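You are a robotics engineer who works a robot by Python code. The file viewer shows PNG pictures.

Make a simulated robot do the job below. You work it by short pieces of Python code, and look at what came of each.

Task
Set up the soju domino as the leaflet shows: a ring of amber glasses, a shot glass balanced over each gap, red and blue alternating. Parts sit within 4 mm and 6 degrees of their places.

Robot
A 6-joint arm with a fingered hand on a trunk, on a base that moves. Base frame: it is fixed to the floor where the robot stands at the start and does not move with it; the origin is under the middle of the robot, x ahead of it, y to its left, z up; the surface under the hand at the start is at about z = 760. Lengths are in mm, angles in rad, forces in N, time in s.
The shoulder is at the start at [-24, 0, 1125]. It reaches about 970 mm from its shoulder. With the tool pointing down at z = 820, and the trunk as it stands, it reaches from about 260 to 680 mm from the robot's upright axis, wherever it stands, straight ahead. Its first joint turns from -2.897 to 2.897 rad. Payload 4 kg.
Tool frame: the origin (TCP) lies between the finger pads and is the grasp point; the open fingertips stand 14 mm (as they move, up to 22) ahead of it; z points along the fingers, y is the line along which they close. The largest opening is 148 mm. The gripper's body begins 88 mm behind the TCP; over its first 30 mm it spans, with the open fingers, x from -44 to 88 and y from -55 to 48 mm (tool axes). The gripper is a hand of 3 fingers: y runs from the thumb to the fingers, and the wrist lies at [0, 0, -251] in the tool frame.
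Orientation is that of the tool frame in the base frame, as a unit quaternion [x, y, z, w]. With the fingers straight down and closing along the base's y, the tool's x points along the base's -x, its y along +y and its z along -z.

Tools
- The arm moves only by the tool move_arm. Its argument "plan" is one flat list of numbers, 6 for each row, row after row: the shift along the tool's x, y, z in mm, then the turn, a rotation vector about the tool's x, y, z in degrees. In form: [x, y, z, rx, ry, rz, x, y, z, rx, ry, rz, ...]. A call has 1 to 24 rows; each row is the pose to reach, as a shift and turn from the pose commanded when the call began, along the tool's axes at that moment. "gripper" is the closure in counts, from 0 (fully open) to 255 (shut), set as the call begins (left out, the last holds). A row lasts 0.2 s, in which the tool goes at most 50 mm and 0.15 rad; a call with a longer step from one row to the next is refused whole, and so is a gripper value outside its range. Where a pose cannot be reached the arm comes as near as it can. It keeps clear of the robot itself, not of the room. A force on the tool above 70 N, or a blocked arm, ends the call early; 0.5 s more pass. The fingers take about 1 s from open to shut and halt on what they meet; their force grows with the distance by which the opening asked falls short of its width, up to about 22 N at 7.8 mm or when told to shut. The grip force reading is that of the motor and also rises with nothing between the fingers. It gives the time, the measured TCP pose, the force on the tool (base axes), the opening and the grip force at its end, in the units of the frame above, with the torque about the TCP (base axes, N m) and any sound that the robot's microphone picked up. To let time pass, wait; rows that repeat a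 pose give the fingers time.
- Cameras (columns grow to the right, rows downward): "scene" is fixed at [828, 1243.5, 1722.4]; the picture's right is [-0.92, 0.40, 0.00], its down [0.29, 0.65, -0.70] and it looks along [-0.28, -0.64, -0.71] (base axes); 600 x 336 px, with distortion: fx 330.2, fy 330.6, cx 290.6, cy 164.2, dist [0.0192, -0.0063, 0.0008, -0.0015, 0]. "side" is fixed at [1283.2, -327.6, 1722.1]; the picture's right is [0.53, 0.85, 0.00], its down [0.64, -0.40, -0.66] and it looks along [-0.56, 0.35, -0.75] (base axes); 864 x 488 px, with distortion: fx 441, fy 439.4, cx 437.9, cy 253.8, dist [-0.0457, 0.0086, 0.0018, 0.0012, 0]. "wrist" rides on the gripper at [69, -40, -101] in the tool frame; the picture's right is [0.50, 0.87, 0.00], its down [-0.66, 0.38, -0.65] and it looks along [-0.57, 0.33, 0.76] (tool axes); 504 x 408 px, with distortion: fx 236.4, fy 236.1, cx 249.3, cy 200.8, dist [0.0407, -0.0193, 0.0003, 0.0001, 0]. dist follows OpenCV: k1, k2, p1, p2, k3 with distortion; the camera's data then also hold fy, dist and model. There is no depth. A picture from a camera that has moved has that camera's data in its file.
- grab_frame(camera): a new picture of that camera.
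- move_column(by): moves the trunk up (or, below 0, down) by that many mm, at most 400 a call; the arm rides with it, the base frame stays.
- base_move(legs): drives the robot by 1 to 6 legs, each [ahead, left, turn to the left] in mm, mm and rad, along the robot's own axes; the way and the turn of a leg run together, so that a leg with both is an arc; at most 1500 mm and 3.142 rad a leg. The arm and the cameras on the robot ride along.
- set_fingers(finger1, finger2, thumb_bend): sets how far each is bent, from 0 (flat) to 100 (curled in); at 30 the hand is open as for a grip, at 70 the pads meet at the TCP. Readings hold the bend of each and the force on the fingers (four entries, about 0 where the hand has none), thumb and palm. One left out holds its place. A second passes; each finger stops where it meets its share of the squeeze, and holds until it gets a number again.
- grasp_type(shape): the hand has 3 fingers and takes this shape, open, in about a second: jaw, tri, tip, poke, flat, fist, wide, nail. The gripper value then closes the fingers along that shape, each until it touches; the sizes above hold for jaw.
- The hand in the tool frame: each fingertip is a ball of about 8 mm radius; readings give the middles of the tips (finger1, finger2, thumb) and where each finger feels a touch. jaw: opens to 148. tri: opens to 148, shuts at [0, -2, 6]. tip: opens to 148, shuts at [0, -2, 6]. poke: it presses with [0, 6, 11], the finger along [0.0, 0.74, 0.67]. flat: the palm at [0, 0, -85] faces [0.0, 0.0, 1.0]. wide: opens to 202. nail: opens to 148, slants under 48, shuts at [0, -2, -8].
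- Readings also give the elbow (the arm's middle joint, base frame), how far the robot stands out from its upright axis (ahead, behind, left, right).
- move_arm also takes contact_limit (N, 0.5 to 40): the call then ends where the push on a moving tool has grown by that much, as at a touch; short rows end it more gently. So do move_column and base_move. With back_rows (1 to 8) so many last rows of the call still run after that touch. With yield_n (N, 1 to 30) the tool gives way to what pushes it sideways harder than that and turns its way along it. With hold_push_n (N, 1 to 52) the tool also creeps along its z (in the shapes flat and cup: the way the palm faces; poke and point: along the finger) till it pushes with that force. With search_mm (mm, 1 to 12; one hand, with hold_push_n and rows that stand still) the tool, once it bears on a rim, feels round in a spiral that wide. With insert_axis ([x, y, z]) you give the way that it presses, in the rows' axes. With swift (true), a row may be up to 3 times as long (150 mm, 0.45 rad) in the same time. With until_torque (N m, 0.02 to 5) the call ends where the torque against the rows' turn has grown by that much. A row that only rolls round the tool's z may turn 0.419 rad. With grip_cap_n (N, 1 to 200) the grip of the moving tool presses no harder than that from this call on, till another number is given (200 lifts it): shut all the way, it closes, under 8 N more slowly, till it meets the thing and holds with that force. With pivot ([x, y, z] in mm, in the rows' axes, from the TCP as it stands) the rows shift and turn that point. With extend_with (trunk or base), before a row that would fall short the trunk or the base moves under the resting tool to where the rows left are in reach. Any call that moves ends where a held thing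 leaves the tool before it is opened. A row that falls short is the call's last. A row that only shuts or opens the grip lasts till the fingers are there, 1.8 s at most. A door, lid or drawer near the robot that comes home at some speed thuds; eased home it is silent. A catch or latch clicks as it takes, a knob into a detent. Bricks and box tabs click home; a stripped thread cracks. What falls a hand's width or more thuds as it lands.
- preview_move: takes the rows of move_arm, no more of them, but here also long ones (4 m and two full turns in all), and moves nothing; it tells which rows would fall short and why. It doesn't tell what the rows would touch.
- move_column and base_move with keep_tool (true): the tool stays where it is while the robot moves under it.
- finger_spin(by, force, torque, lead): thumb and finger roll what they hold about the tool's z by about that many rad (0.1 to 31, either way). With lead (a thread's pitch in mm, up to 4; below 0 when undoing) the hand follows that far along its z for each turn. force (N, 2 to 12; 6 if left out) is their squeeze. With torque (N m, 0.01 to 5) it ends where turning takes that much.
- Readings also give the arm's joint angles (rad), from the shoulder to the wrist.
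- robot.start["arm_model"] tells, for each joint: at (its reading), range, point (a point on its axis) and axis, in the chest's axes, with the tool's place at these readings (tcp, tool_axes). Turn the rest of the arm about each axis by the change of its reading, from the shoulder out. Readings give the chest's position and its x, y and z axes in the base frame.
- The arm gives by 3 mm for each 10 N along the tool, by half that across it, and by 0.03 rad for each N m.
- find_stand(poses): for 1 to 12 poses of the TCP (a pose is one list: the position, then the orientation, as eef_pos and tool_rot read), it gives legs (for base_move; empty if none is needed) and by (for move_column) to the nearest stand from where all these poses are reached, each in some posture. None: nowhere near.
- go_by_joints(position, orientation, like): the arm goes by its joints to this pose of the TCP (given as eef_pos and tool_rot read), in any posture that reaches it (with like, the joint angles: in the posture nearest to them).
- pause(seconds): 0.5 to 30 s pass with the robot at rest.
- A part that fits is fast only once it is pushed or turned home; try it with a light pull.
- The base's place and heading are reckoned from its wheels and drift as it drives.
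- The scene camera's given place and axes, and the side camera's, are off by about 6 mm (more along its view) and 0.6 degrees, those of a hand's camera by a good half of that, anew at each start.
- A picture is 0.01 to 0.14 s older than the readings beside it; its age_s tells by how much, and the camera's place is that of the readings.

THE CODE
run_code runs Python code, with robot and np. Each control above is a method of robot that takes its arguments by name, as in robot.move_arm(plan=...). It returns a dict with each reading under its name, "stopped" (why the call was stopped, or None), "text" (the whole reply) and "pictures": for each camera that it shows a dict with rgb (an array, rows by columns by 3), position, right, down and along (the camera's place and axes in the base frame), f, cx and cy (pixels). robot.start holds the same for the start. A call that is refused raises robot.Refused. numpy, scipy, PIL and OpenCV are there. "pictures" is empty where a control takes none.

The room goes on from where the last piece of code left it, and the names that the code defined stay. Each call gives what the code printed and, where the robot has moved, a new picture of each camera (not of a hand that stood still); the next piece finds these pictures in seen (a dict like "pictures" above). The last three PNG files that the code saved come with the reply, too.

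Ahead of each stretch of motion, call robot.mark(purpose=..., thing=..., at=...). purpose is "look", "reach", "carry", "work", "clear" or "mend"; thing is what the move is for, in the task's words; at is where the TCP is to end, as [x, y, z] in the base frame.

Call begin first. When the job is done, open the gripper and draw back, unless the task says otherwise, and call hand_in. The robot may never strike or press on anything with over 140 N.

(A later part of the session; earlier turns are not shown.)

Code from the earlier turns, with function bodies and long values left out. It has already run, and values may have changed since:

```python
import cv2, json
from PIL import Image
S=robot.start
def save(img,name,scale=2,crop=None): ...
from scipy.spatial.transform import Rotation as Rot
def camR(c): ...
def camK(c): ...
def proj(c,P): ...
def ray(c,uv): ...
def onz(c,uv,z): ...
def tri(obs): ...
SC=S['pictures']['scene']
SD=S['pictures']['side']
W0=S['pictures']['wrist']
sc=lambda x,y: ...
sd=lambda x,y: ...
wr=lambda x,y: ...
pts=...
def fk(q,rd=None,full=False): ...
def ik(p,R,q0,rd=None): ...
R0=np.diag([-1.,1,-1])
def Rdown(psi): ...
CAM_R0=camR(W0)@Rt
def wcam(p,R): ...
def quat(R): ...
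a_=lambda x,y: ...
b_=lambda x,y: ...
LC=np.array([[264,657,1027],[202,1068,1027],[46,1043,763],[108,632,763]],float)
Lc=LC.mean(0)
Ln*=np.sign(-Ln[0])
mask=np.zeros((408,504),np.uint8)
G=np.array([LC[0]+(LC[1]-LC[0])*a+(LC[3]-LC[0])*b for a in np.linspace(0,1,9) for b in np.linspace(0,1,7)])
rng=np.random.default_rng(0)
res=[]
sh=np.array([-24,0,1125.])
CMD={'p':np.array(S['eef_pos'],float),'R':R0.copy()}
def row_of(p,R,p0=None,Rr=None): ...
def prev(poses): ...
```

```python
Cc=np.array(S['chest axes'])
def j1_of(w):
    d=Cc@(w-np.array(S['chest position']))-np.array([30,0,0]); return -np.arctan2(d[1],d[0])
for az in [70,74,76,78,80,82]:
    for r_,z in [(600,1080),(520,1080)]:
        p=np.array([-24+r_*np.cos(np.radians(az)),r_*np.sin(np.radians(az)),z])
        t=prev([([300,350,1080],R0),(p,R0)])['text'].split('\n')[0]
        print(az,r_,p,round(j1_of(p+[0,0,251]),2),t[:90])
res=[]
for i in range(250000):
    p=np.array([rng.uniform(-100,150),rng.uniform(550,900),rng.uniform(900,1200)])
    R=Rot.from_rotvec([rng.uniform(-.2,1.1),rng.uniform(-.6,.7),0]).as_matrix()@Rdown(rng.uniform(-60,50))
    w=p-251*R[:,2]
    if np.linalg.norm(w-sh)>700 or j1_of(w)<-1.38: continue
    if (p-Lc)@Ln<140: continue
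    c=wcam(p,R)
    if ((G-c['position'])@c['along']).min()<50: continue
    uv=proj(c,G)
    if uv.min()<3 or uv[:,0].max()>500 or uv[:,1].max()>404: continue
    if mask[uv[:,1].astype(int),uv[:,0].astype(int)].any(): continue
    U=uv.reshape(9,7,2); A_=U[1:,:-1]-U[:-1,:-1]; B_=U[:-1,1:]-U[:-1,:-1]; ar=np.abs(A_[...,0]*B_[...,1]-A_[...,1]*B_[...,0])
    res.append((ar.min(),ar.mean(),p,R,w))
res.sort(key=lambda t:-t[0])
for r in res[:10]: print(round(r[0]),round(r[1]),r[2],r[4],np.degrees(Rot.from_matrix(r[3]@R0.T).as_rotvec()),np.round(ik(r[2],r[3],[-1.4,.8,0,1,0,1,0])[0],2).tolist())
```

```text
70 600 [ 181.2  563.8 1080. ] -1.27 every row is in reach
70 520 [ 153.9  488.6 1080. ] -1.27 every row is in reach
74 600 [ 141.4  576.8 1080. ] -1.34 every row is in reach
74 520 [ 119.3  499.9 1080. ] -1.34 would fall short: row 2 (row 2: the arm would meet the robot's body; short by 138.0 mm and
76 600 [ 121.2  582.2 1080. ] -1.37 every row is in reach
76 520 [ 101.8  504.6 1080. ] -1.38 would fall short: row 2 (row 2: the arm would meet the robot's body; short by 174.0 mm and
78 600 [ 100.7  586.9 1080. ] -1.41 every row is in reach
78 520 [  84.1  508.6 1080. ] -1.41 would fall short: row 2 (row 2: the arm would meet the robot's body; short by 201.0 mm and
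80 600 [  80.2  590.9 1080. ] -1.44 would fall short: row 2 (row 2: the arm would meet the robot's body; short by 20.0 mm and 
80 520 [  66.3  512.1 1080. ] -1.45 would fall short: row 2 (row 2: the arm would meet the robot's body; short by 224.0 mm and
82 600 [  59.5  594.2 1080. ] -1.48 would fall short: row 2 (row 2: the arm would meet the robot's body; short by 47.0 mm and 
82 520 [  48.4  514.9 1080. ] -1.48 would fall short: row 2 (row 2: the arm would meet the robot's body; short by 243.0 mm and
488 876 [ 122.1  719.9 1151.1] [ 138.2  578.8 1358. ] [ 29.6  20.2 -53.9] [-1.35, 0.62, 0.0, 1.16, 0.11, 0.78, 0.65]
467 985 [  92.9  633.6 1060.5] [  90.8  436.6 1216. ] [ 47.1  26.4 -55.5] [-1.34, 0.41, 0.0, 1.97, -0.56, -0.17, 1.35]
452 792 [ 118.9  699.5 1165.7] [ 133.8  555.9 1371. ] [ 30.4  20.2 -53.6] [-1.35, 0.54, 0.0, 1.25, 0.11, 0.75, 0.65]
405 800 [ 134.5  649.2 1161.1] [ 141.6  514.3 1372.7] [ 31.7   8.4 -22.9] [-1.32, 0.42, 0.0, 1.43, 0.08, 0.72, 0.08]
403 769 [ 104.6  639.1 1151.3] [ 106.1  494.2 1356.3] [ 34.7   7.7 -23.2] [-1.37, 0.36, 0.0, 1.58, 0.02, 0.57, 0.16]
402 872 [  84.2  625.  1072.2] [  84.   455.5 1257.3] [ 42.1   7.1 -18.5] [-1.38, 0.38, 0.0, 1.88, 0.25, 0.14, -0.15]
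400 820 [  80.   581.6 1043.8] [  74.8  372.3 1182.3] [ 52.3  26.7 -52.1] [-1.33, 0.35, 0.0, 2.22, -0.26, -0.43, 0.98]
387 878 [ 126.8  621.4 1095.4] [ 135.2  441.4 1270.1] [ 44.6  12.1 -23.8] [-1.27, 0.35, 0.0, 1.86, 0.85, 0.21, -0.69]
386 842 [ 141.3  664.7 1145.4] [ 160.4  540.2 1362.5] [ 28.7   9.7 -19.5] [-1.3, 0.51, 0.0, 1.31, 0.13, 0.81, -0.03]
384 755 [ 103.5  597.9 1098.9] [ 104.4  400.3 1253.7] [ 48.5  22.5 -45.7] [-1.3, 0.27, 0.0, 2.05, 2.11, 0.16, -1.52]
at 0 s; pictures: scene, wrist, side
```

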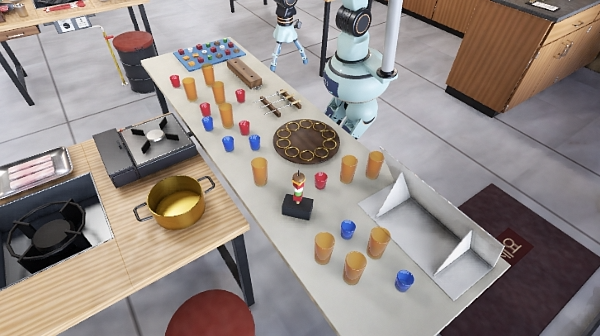

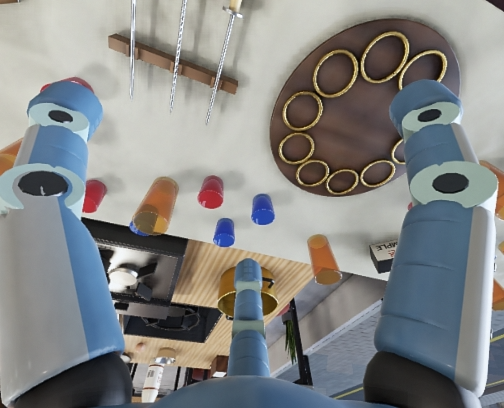

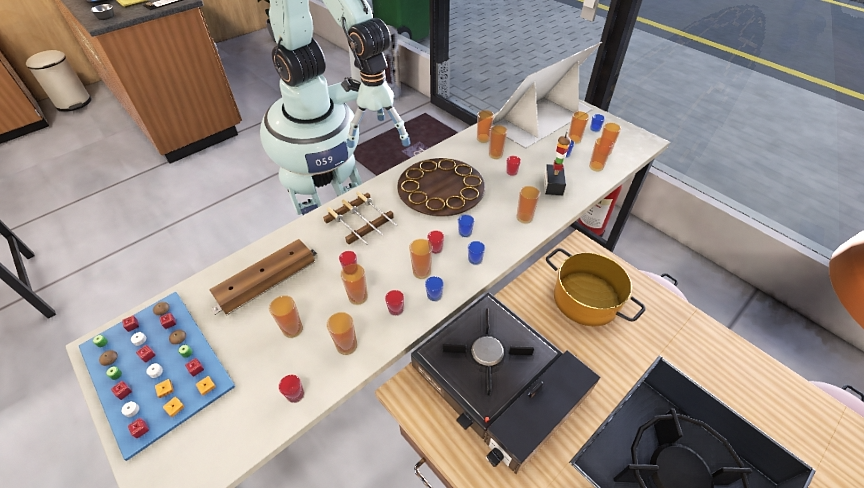

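```python
from scipy.spatial.transform import Slerp
import pickle
LOG=[]; PICS=[]
def mkpath(wps,blend=60,vmax=46,wmax=0.135,acc=18,v0=14,v1=10,start=None):
    """wps: list of (p,R or None[,blend]); rounded corners, eased ends"""
    st=start or (CMD['p'],CMD['R'])
    P=[np.array(st[0],float)]+[np.array(w[0],float) for w in wps]; Rs=[st[1]]+[w[1] for w in wps]
    B=[0]+[(w[2] if len(w)>2 else blend) for w in wps]
    L=[np.linalg.norm(P[i+1]-P[i]) for i in range(len(P)-1)]; cum=np.r_[0,np.cumsum(np.maximum(L,1e-3))]
    s=np.linspace(0,cum[-1],1500)
    X=np.stack([np.interp(s,cum,[p[k] for p in P]) for k in range(3)],1)
    for i in range(1,len(P)-1):
        b0=min(B[i],L[i-1]*(1 if i==1 else .5)); b1=min(B[i],L[i]*(1 if i==len(P)-2 else .5))
        if min(b0,b1)<1e-3: continue
        A=P[i]+(P[i-1]-P[i])/L[i-1]*b0; C=P[i]+(P[i+1]-P[i])/L[i]*b1
        m=(s>=cum[i]-b0)&(s<=cum[i]+b1); t=((s[m]-(cum[i]-b0))/(b0+b1))[:,None]
        X[m]=(1-t)**2*A+2*t*(1-t)*P[i]+t*t*C
    ks=[i for i in range(len(P)) if Rs[i] is not None]
    RR=Slerp(cum[ks],Rot.from_matrix([Rs[i] for i in ks]))(np.clip(s,0,cum[-1]))
    dl=np.linalg.norm(np.diff(X,axis=0),axis=1); da=(RR[1:]*RR[:-1].inv()).magnitude()
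    ds=np.maximum(dl,da*vmax/wmax)+1e-9; u=np.r_[0,np.cumsum(ds)]; um=(u[1:]+u[:-1])/2
    v=np.minimum(vmax,np.minimum(np.sqrt(v0**2+2*acc*um),np.sqrt(v1**2+2*acc*(u[-1]-um))))
    T=np.r_[0,np.cumsum(ds/v)]; n=max(1,int(np.ceil(T[-1]-1e-6)))
    out=[]
    for t in np.linspace(0,T[-1],n+1)[1:]:
        j=np.interp(t,T,np.arange(len(s))); j0=min(int(j),len(s)-2); f=j-j0
        out.append((X[j0]*(1-f)+X[j0+1]*f, Slerp([0,1],RR[[j0,j0+1]])([min(f,1)])[0].as_matrix()))
    out[-1]=(P[-1],Rs[-1]); return out
def brief(r):
    return 't=%.1f pos=%s F=%s w=%.1f gf=%.1f stop=%s'%(r['t'],np.array(r['eef_pos']),np.array(r['force']),r['gripper_width'],r['grasp_force'],r['stopped'])
def run(poses,quiet=False,**kw):
    global last
    while poses:
        part,poses=poses[:24],poses[24:]
        plan=[float(x) for p,R in part for x in row_of(p,R)]
        r=robot.move_arm(plan=plan,**kw); last=r
        LOG.append({k:v for k,v in r.items() if k!='pictures'}); LOG[-1]['cmd']=(part[-1][0].copy(),part[-1][1].copy())
        if r['stopped']:
            CMD['p']=np.array(r['eef_pos'],float); CMD['R']=Rot.from_quat(r['tool_rot']).as_matrix(); print('STOPPED',r['text']); break
        CMD['p'],CMD['R']=np.array(part[-1][0],float),part[-1][1].copy()
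    if not quiet: print(brief(r),'err',np.array(r['eef_pos'])-CMD['p'],'rot err',np.round(np.degrees(Rot.from_matrix(Rot.from_quat(r['tool_rot']).as_matrix()@CMD['R'].T).as_rotvec()),2).tolist())
    return r
STAND=0
def snap(tag,cam='wrist'):
    r=robot.grab_frame(camera=cam); c=r['pictures'][cam]
    PICS.append({'tag':tag,'cam':cam,'c':c,'stand':STAND,'rd':{k:v for k,v in last.items() if k!='pictures'},'cmd':(CMD['p'].copy(),CMD['R'].copy())}); return c
last=S
PICS.append({'tag':'start','cam':'wrist','c':W0,'stand':0,'rd':{k:v for k,v in S.items() if k!='pictures'},'cmd':(CMD['p'].copy(),CMD['R'].copy())})
pv=np.array([112,722,1135.]); Rv=Rot.from_rotvec([29.6,20.2,-53.9],degrees=True).as_matrix()@R0
print(proj(wcam(pv,Rv),LC))
p1=np.array([275,285,1050.]); R1=Rdown(-30)
print(proj(wcam(p1,R1),[[331,282,773],[331,422,773],[331,142,773],[191,282,773],[471,282,773]]))
pa=mkpath([(p1,R1)]); pb=mkpath([([235,540,1130],None,200),(pv,Rv)],start=(p1,R1))
print(len(pa),len(pb),prev(pa+pb)['text'])
```

```text
[[221.1 292.9]
 [428.6  64.1]
 [266.9   9.5]
 [105.1 161.2]]
[[247.  109.4]
 [336.3 109.2]
 [157.7 108.8]
 [246.4 -12. ]
 [247.3 181.4]]
7 12 every row is in reach
fingertips at the last pose, as now bent (base frame): [[107.0, 793.0, 1176.0], [184.0, 698.0, 1105.0], [43.0, 686.0, 1108.0]]
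at 0 s; pictures: scene, wrist, side
```

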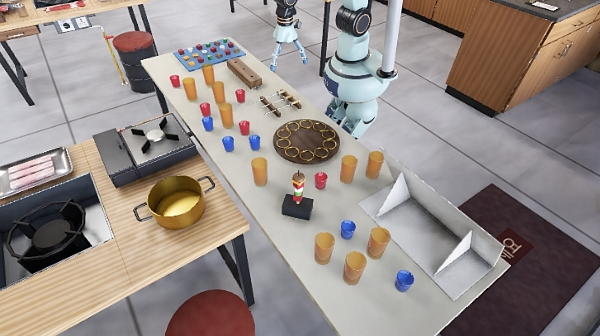

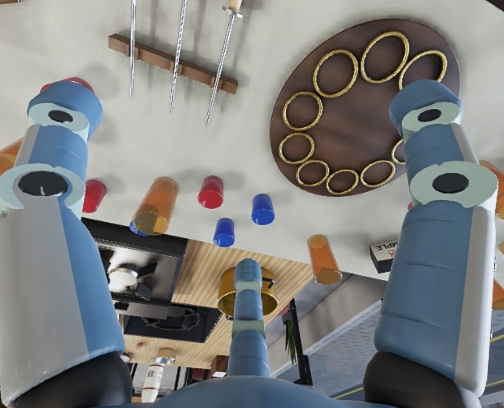

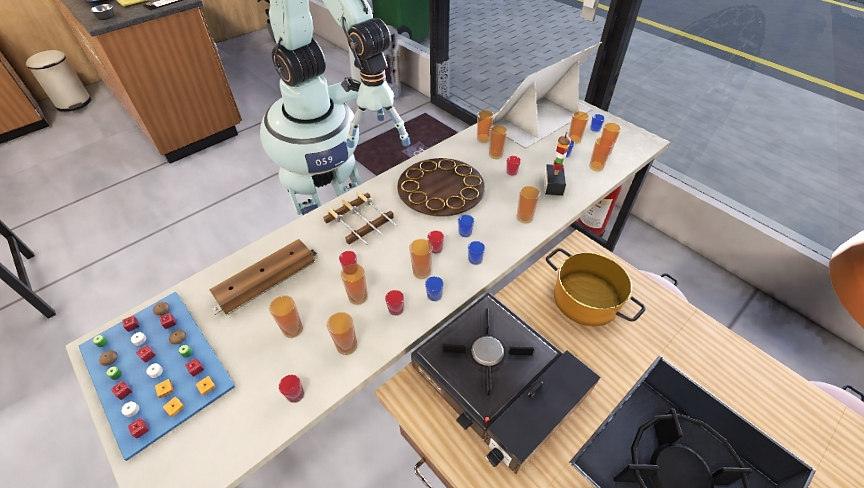

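```python
p1=np.array([255,285,1050.])
pa=mkpath([(p1,R1)]); pb=mkpath([([225,560,1130],None,200),(pv,Rv)],start=(p1,R1))
t=prev(pa+pb)['text']; print(t)
if t.startswith('every'):
    robot.mark(purpose='look',thing='the leaflet',at=pv.tolist())
    r=run(pa); c=snap('tray1'); save(c['rgb'],'w1.png',3)
    r=run(pb); c=snap('leaflet'); save(c['rgb'],'w2.png',3); print(r['text'])
```

```text
would fall short: row 10, 11, 12, 13, 14, 15, 16, 17, 18, 19 (row 10: the arm would meet the robot's body; short by 34.0 mm and 0.052 rad; another posture of the arm reaches the last pose; with extend_with the robot looks for a place from which the rows are in reach)
fingertips at the last pose, as now bent (base frame): [[107.0, 793.0, 1176.0], [184.0, 698.0, 1105.0], [43.0, 686.0, 1108.0]]
at 0 s; pictures: scene, wrist, side
```

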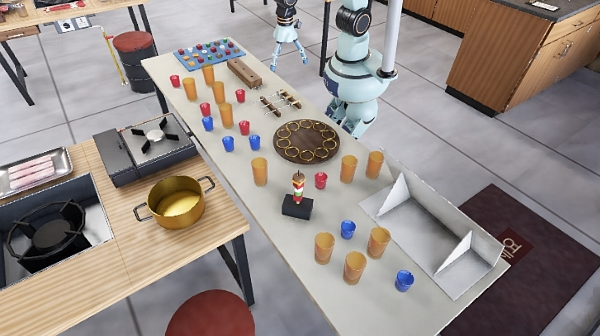

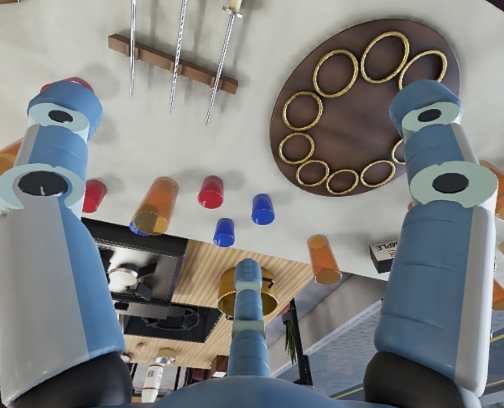

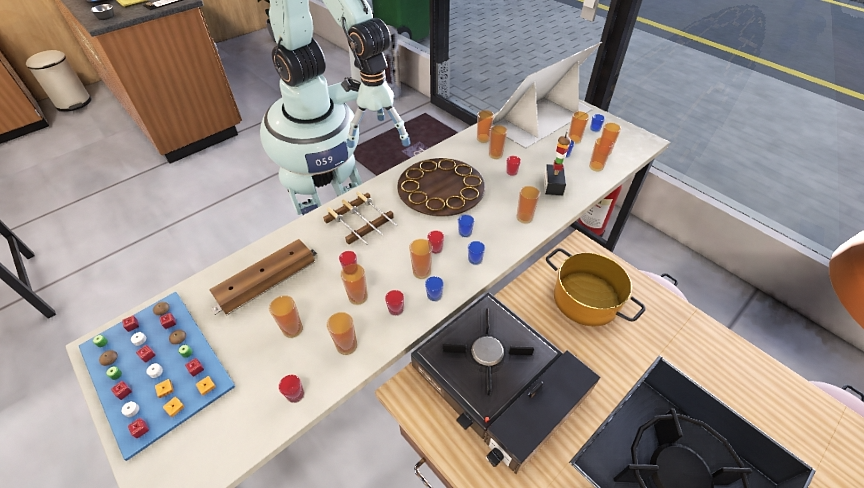

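```python
p1=np.array([278,280,1070.])
pa=mkpath([(p1,R1)]); pb=mkpath([([250,550,1130],None,200),(pv,Rv)],start=(p1,R1))
t=prev(pa+pb)['text']; print(t)
if t.startswith('every'):
    robot.mark(purpose='look',thing='the leaflet',at=pv.tolist())
    r=run(pa); c=snap('tray1'); save(c['rgb'],'w1.png',3)
    r=run(pb); c=snap('leaflet'); save(c['rgb'],'w2.png',3); print(r['text'])
```

```text
every row is in reach
fingertips at the last pose, as now bent (base frame): [[107.0, 793.0, 1176.0], [184.0, 698.0, 1105.0], [43.0, 686.0, 1108.0]]
t=1.9 pos=[ 275.2  280.8 1069.7] F=[-0.3 -0.2  0.4] w=147.9 gf=0.0 stop=None err [-2.8  0.8 -0.3] rot err [-0.3, 0.2, -0.13]
t=4.8 pos=[ 111.6  722.4 1136.1] F=[-0.9 -1.5  0.3] w=147.9 gf=0.0 stop=None err [-0.4  0.4  1.1] rot err [-0.04, 0.13, 0.03]
t: 4.8
eef_pos: [111.6, 722.4, 1136.1]
tool_rot: [0.446, 0.845, 0.244, -0.168]
force: [-0.9, -1.5, 0.3]
wrist_torque: [0.02, -0.03, 0.01]
gripper_width: 147.9
grasp_force: 0.0
shape: jaw
bend: [30.0, 30.0, 30.0]
finger forces: [0.0, 0.1, 0.0, 0.0, 0.0, 0.0]
fingertips: [[70.5, 41.5, 5.9], [-70.7, 41.0, 5.8], [0.0, -81.9, 5.9]]
joint angles: [-1.367, 0.621, 0.0, 1.196, 0.106, 0.733, 0.668]
elbow: [63.6, 243.4, 1398.9]
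joints allow a turn about the tool's z of: [2.269, -3.665]
trunk travel left (down, up): [-275.0, 42.0]
robot x, y, heading: [1.6, 1.3, -0.0]
stands out: [260.0, 278.0, 804.0, 260.0]
chest position: [-54.2, 0.0, 1129.4]
chest axes: [[0.9912, 0.0, -0.1322], [0.0, 1.0, 0.0], [0.1322, 0.0, 0.9912]]
at 5 s; pictures: scene, wrist, side, w1.png, w2.png
```

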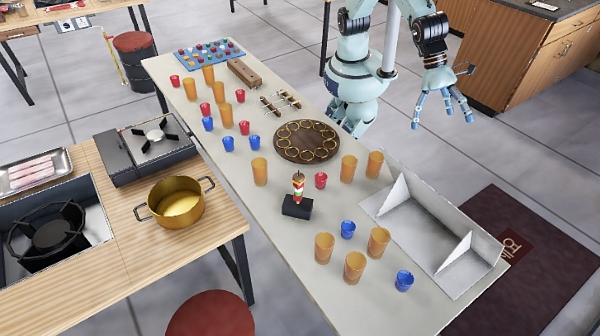

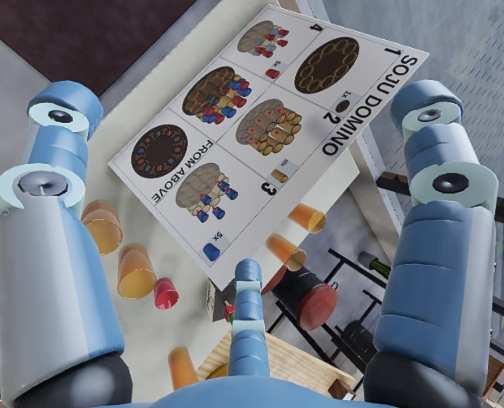

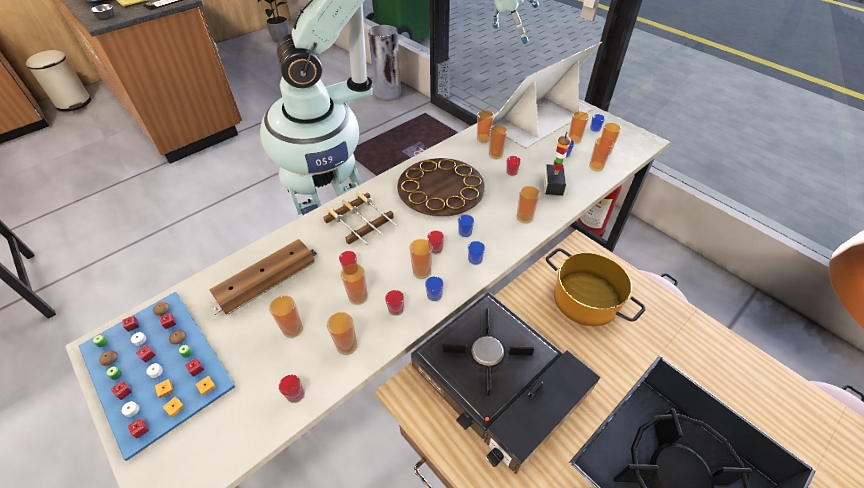

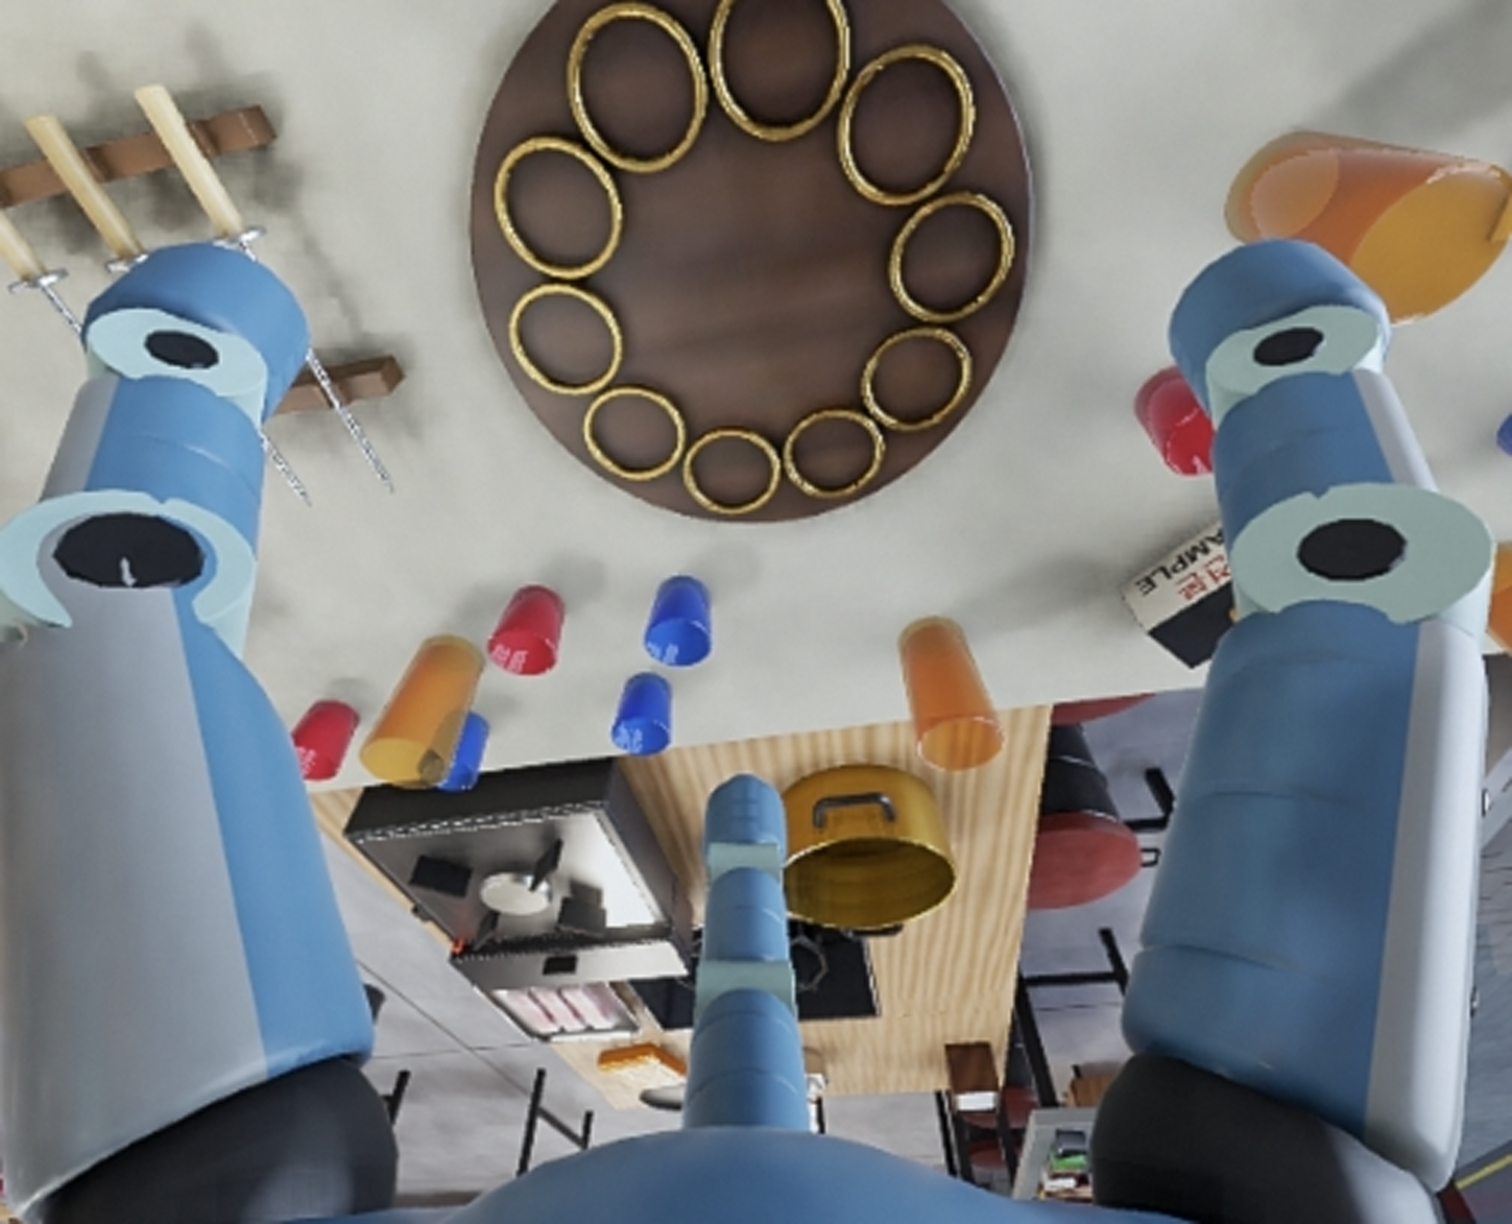

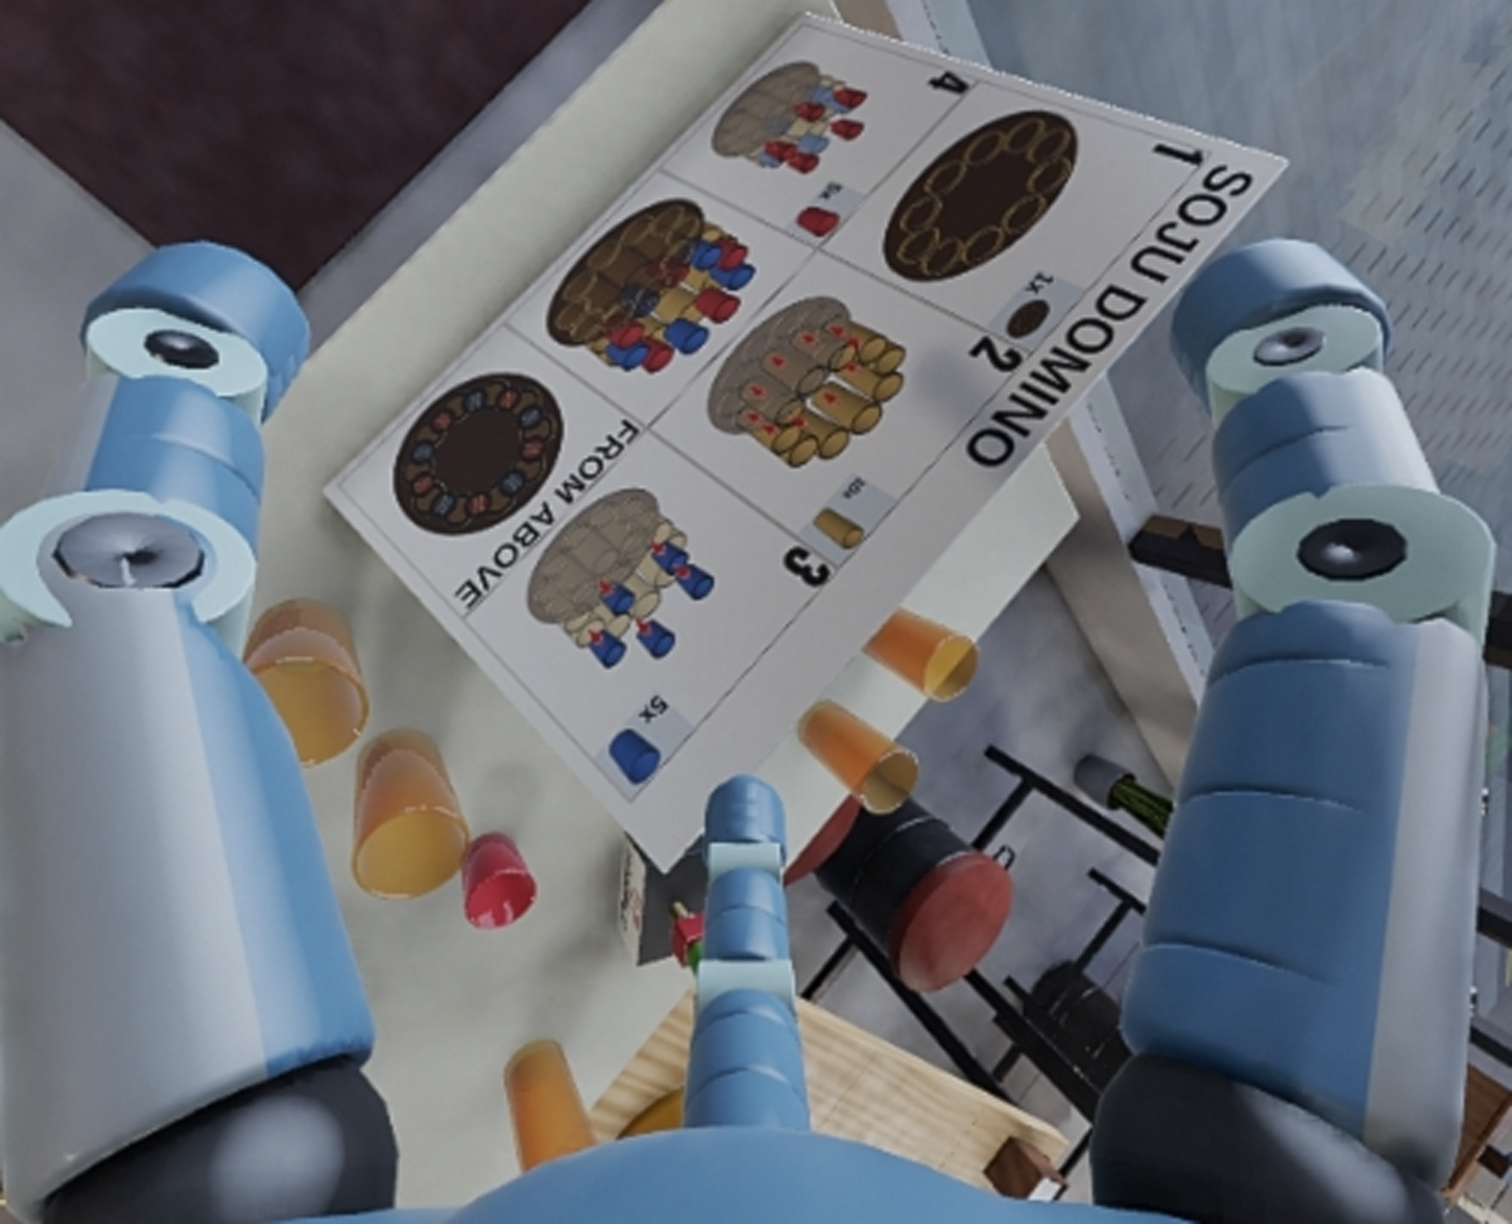

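```python
cl=PICS[-1]['c']
frames=[robot.grab_frame(camera='wrist')['pictures']['wrist']['rgb'].astype(float) for i in range(6)]
print([np.abs(f-frames[0]).mean() for f in frames])
img=np.mean(frames,0)
cor=np.array([wr(1288,160),wr(664,874),wr(324,492),wr(808,10)])
n=cv2.undistortPoints(cor.reshape(-1,1,2),camK(cl),np.array(cl['dist'])).reshape(-1,2)
Wd,Hd=1680,1200
H=cv2.getPerspectiveTransform(np.float32([[0,0],[Wd,0],[Wd,Hd],[0,Hd]]),n.astype(np.float32))
gx,gy=np.meshgrid(np.arange(Wd),np.arange(Hd)); q=np.stack([gx,gy,np.ones_like(gx)],-1).reshape(-1,3)@H.T
P=(q/q[:,2:])@camR(cl)*100+cl['position']; uv=proj(cl,P).reshape(Hd,Wd,2).astype(np.float32)
out=cv2.remap(img.astype(np.float32),uv[...,0],uv[...,1],cv2.INTER_LANCZOS4)
out=np.clip((out/180)**0.8*255,0,255).astype(np.uint8); Image.fromarray(out).save('leaf.png')
save(out,'leaf2.png',2,(1100,650,1680,1200))
```

```text
[np.float64(0.0), np.float64(4.1483475334578275), np.float64(4.038384103641457), np.float64(0.8079238639900405), np.float64(0.9428023524224505), np.float64(7.6161670686793235)]
at 5 s; pictures: leaf.png, leaf2.png
```

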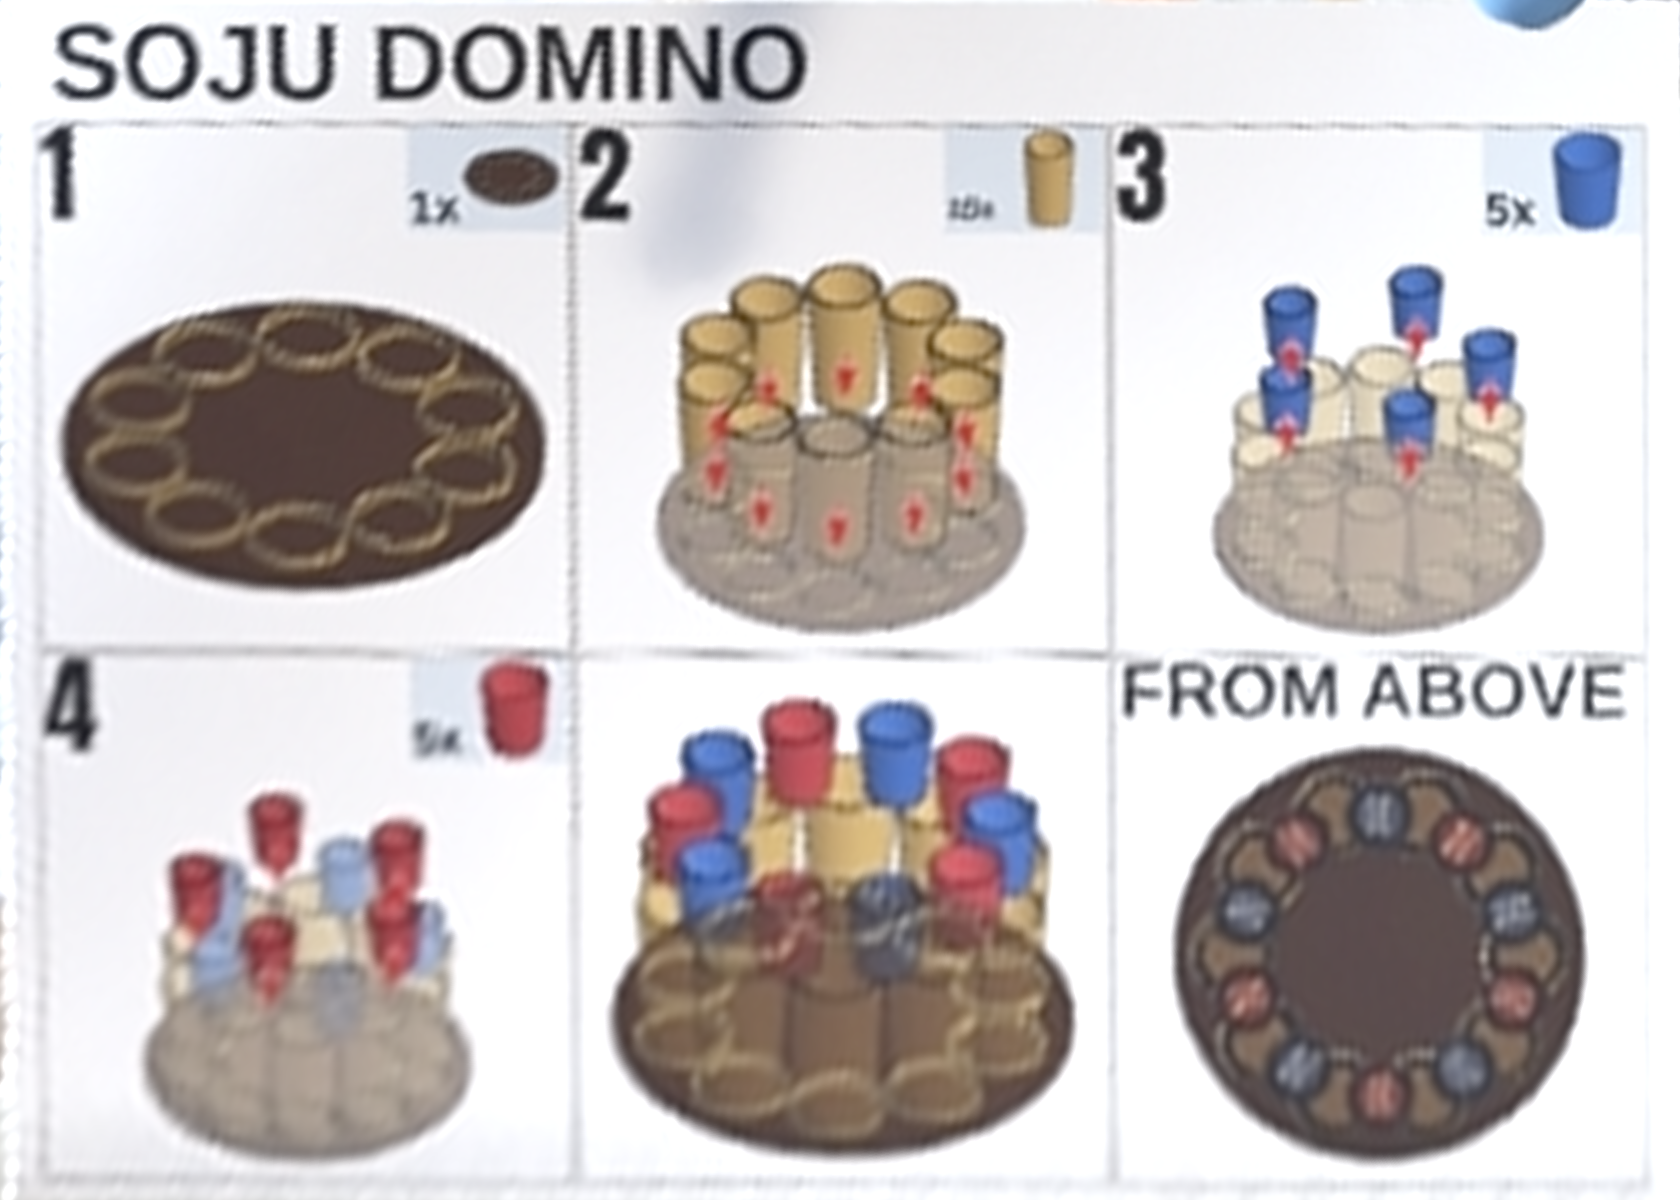

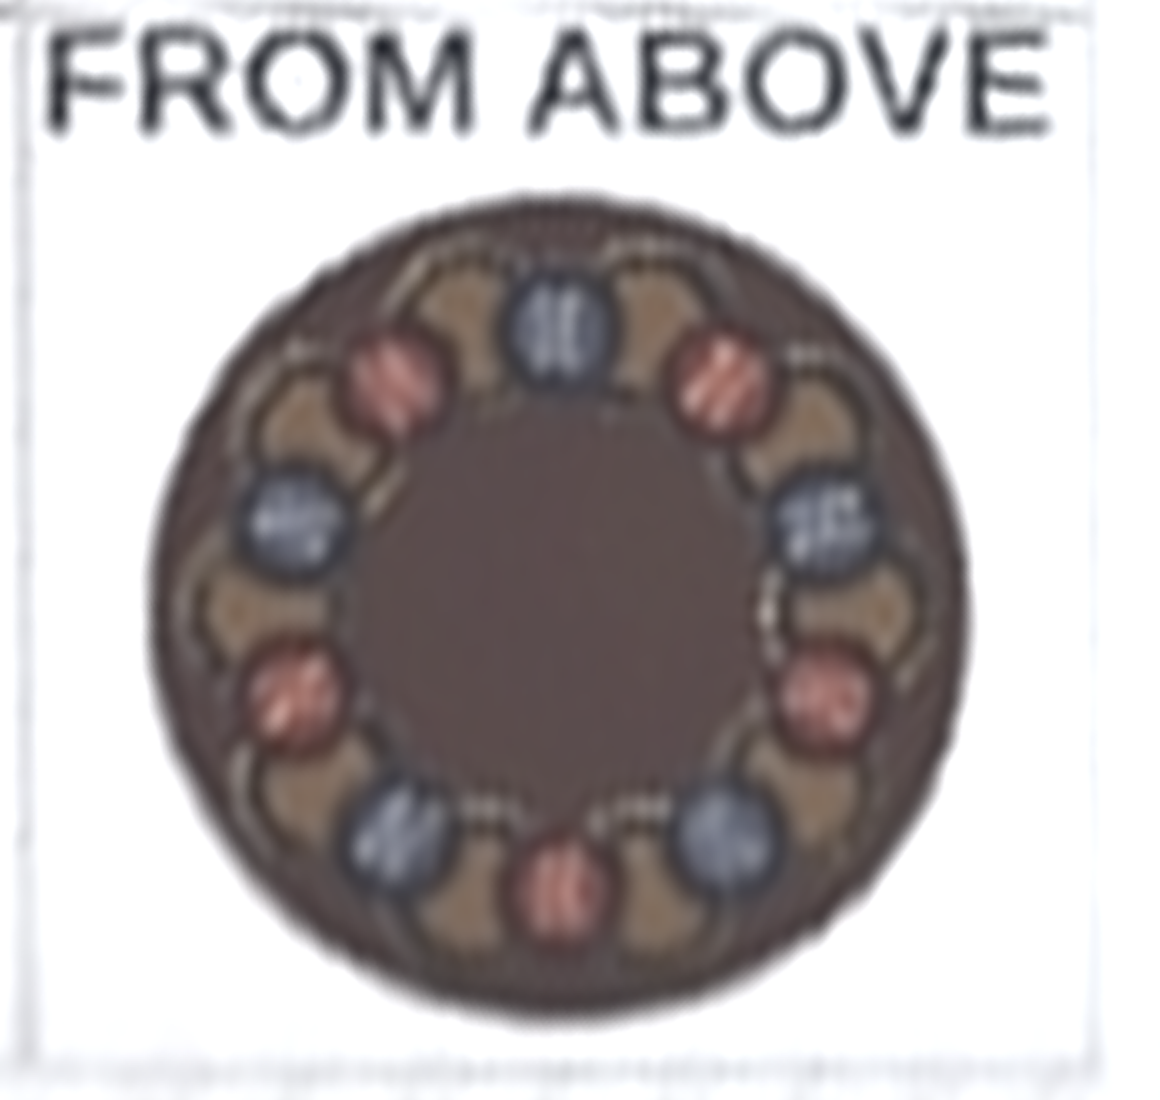

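```python
for P_ in PICS:
    rd=P_['rd']; c=P_['c']; R=Rot.from_quat(rd['tool_rot']).as_matrix(); p=np.array(rd['eef_pos'])
    print(P_['tag'],rd['eef_pos'],rd['tool_rot'],c['age_s'])
    print('  cam in tool',np.round(R.T@(c['position']-p),2).tolist(),np.round(np.degrees(Rot.from_matrix((camR(c)@R).T@CAM_R0).as_rotvec()),3).tolist())
    pf,Rf=fk(rd['joint angles'],rd); print('  fk-eef',pf-p,np.round(np.degrees(Rot.from_matrix(Rf@R.T).as_rotvec()),3).tolist())
r=robot.grab_frame(camera='wrist'); print(r.keys()); print(r['text']); print({k:v for k,v in r['pictures']['wrist'].items() if k!='rgb'}); print({k:v for k,v in cl.items() if k!='rgb'})
print({k:v for k,v in last['pictures']['wrist'].items() if k!='rgb'})
```

```text
start [337.3, 77.0, 1048.5] [0.0, 1.0, 0.0, 0.0] 0.104
  cam in tool [69.6, -38.9, -100.4] [0.0, 0.0, 0.0]
  fk-eef [-0.5  0.5 -0.2] [0.054, -0.029, -0.01]
tray1 [275.2, 280.8, 1069.7] [0.26, 0.966, -0.003, -0.001] 0.109
  cam in tool [68.11, -39.33, -100.33] [-0.072, -0.079, 0.081]
  fk-eef [ 1.  -0.5 -0.4] [0.004, -0.027, 0.068]
leaflet [111.6, 722.4, 1136.1] [0.446, 0.845, 0.244, -0.168] 0.108
  cam in tool [68.62, -42.31, -99.69] [-0.126, 0.108, 0.013]
  fk-eef [-2.7 -0.8 -0.4] [-0.025, -0.066, 0.073]
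dict_keys(['stopped', 'text', 'taken', 'pictures'])
taken
{'position': array([  45.4,  692. , 1241.6]), 'right': array([0.4, 0.8, 0.5]), 'down': array([ 0.7, -0.6,  0.3]), 'along': array([ 0.5,  0.2, -0.8]), 'f': 236.4, 'cx': 249.3, 'cy': 200.8, 'fy': 236.1, 'dist': array([ 0., -0.,  0.,  0.,  0.]), 'model': 'radial', 'age_s': 0.108}
{'position': array([  45.4,  692. , 1241.6]), 'right': array([0.4, 0.8, 0.5]), 'down': array([ 0.7, -0.6,  0.3]), 'along': array([ 0.5,  0.2, -0.8]), 'f': 236.4, 'cx': 249.3, 'cy': 200.8, 'fy': 236.1, 'dist': array([ 0., -0.,  0.,  0.,  0.]), 'model': 'radial', 'age_s': 0.108}
Traceback (most recent call last):
  File "code12", line 8, in <module>
    print({k:v for k,v in last['pictures']['wrist'].items() if k!='rgb'})
                          ~~~~~~~~~~~~~~~~^^^^^^^^^
KeyError: 'wrist'
at 5 s; pictures: none, as the robot has not moved
```

```python
from scipy.ndimage import map_coordinates, gaussian_filter1d
from scipy.spatial import ConvexHull
import copy
def avg_frames(cam,n=4):
    fs=[robot.grab_frame(camera=cam)['pictures'][cam] for i in range(n)]
    c=dict(fs[0]); c['rgb']=np.mean([f['rgb'].astype(float) for f in fs],0).round().astype(np.uint8); return c
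PICS.append({'tag':'scene0','cam':'scene','c':avg_frames('scene'),'stand':0})
PICS.append({'tag':'side0','cam':'side','c':avg_frames('side'),'stand':0})
CAM_P0=np.array([68.9,-40.0,-100.6])
CAM_R0=Rot.from_matrix([camR(P_['c'])@Rot.from_quat(P_['rd']['tool_rot']).as_matrix() for P_ in PICS[:3]]).mean().as_matrix()
# parameters: name -> [value, prior mean, prior sigma]
PR={}
def addp(k,v,s): PR[k]=[np.array(v,float),np.array(v,float),np.ones(len(v))*np.array(s,float)]
addp('wrist',np.zeros(6),[2.5,2.5,2.5,.3,.3,.3]); addp('scene',np.zeros(6),[6,6,6,.5,.5,.5]); addp('side',np.zeros(6),[6,6,6,.5,.5,.5])
addp('tray',[331,282,773,104,-5,30],[30,30,10,10,10,5]); addp('tz',[760],[5])
addp('A',[25,29,114],[4,4,8]); addp('S',[19,23,62],[4,4,8])
GL={}
for k,(a,b) in pts.items():
    if k[0] in 'ARB' and k[1].isdigit():
        nm=k.split()[0]; P,e=tri([(SC,sc(*a)),(SD,sd(*b))]); addp(nm,P[:2],30); GL[nm]='A' if nm[0]=='A' else 'S'
def V(): return {k:v[0] for k,v in PR.items()}
def Tstand(s,v):
    if s==0: return np.eye(3),np.zeros(3)
    x,y,a=v['st%d'%s][:3]; R=Rot.from_euler('z',a,degrees=True).as_matrix(); o=STANDS[s]
    return R,o-R@o+np.array([x,y,0])
STANDS={0:np.zeros(3)}
def toolpose(P_):
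    if 'tp' not in P_:
        rd=P_['rd']; c=P_['c']; Ra=Rot.from_quat(rd['tool_rot']).as_matrix(); Rb=camR(c).T@CAM_R0
        R=Rot.from_matrix([Ra,Rb]).mean().as_matrix(); p=.7*np.array(rd['eef_pos'])+.3*(c['position']-R@CAM_P0); P_['tp']=(p,R)
    return P_['tp']
def rv(x): return cv2.Rodrigues(np.radians(np.array(x,float)))[0]
def tool_w(P_,v):
    p,R=toolpose(P_); d=v.get('pic_'+P_['tag'],np.zeros(6)); p=p+d[:3]; R=rv(d[3:])@R
    Rs,ts=Tstand(P_['stand'],v); return Rs@p+ts,Rs@R
def camof(P_,v):
    c=dict(P_['c'])
    if P_['cam']=='wrist':
        p,R=tool_w(P_,v); d=v['wrist']; c['position']=p+R@(CAM_P0+d[:3]); M=rv(d[3:])@CAM_R0@R.T
    else:
        d=v[P_['cam']]; c0=SC if P_['cam']=='scene' else SD; c['position']=c0['position']+d[:3]; M=rv(d[3:])@camR(c0)
    c['right'],c['down'],c['along']=M; c['M']=M; return c
def proj(c,P):
    P=np.atleast_2d(np.array(P,float)); X=(P-c['position'])@(c['M'] if 'M' in c else camR(c)).T
    x=X[:,0]/X[:,2]; y=X[:,1]/X[:,2]; k1,k2,p1,p2,k3=c['dist']; r2=np.minimum(x*x+y*y,3.0)
    d=1+k1*r2+k2*r2*r2+k3*r2**3
    xd=x*d+2*p1*x*y+p2*(r2+2*x*x); yd=y*d+p1*(r2+2*y*y)+2*p2*x*y
    return np.stack([c['f']*xd+c['cx'],c['fy']*yd+c['cy']],1)
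def ringc(v,i):
    cx,cy,z,Rr,ph,r=v['tray']; a=np.radians(ph+36*np.asarray(i)); return np.stack([cx+Rr*np.cos(a),cy+Rr*np.sin(a),z+0*a],-1)
def ringpts(v,i,th): return ringc(v,i)+v['tray'][5]*np.stack([np.cos(th),np.sin(th),0*th],-1)
def glassbase(v,nm): return np.r_[v[nm][:2],v['tz'][0] if len(v[nm])==2 else v[nm][2]]
def glasspts(v,nm,th,s):
    rb,rt,h=v[GL[nm]]; r=rb+(rt-rb)*s; return glassbase(v,nm)+np.stack([r*np.cos(th),r*np.sin(th),h*s],-1)
def overlay(P_,name,scale=3,crop=None,names=None,rings=True,extra=None,v=None):
    v=v or V(); c=camof(P_,v); img=c['rgb']; x0,y0=(crop[:2] if crop else (0,0))
    if crop: img=img[crop[1]:crop[3],crop[0]:crop[2]]
    im=cv2.resize(img,None,fx=scale,fy=scale,interpolation=cv2.INTER_CUBIC).copy(); th=np.linspace(0,2*np.pi,60)
    def dr(X,col):
        if ((X-c['position'])@c['along']).min()<20: return
        uv=(proj(c,X)-[x0,y0]+.5)*scale-.5
        if np.abs(uv).max()<1e4: cv2.polylines(im,[(uv*16).astype(np.int32)],False,col,1,cv2.LINE_AA,4)
    if rings:
        for i in range(10): dr(ringpts(v,i,th),(0,255,255))
    for nm in (names if names is not None else P_.get('names',GL)):
        for s in (0,1): dr(glasspts(v,nm,th,s+0*th),(0,255,0))
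    for X in (extra or []): dr(X,(255,0,255))
    Image.fromarray(im).save(name); return im
overlay(PICS[0],'o1.png'); overlay(PICS[1],'o2.png'); overlay(PICS[4],'o3.png',3,(240,80,690,420))
```

```text
at 5 s; pictures: o1.png, o2.png, o3.png
```

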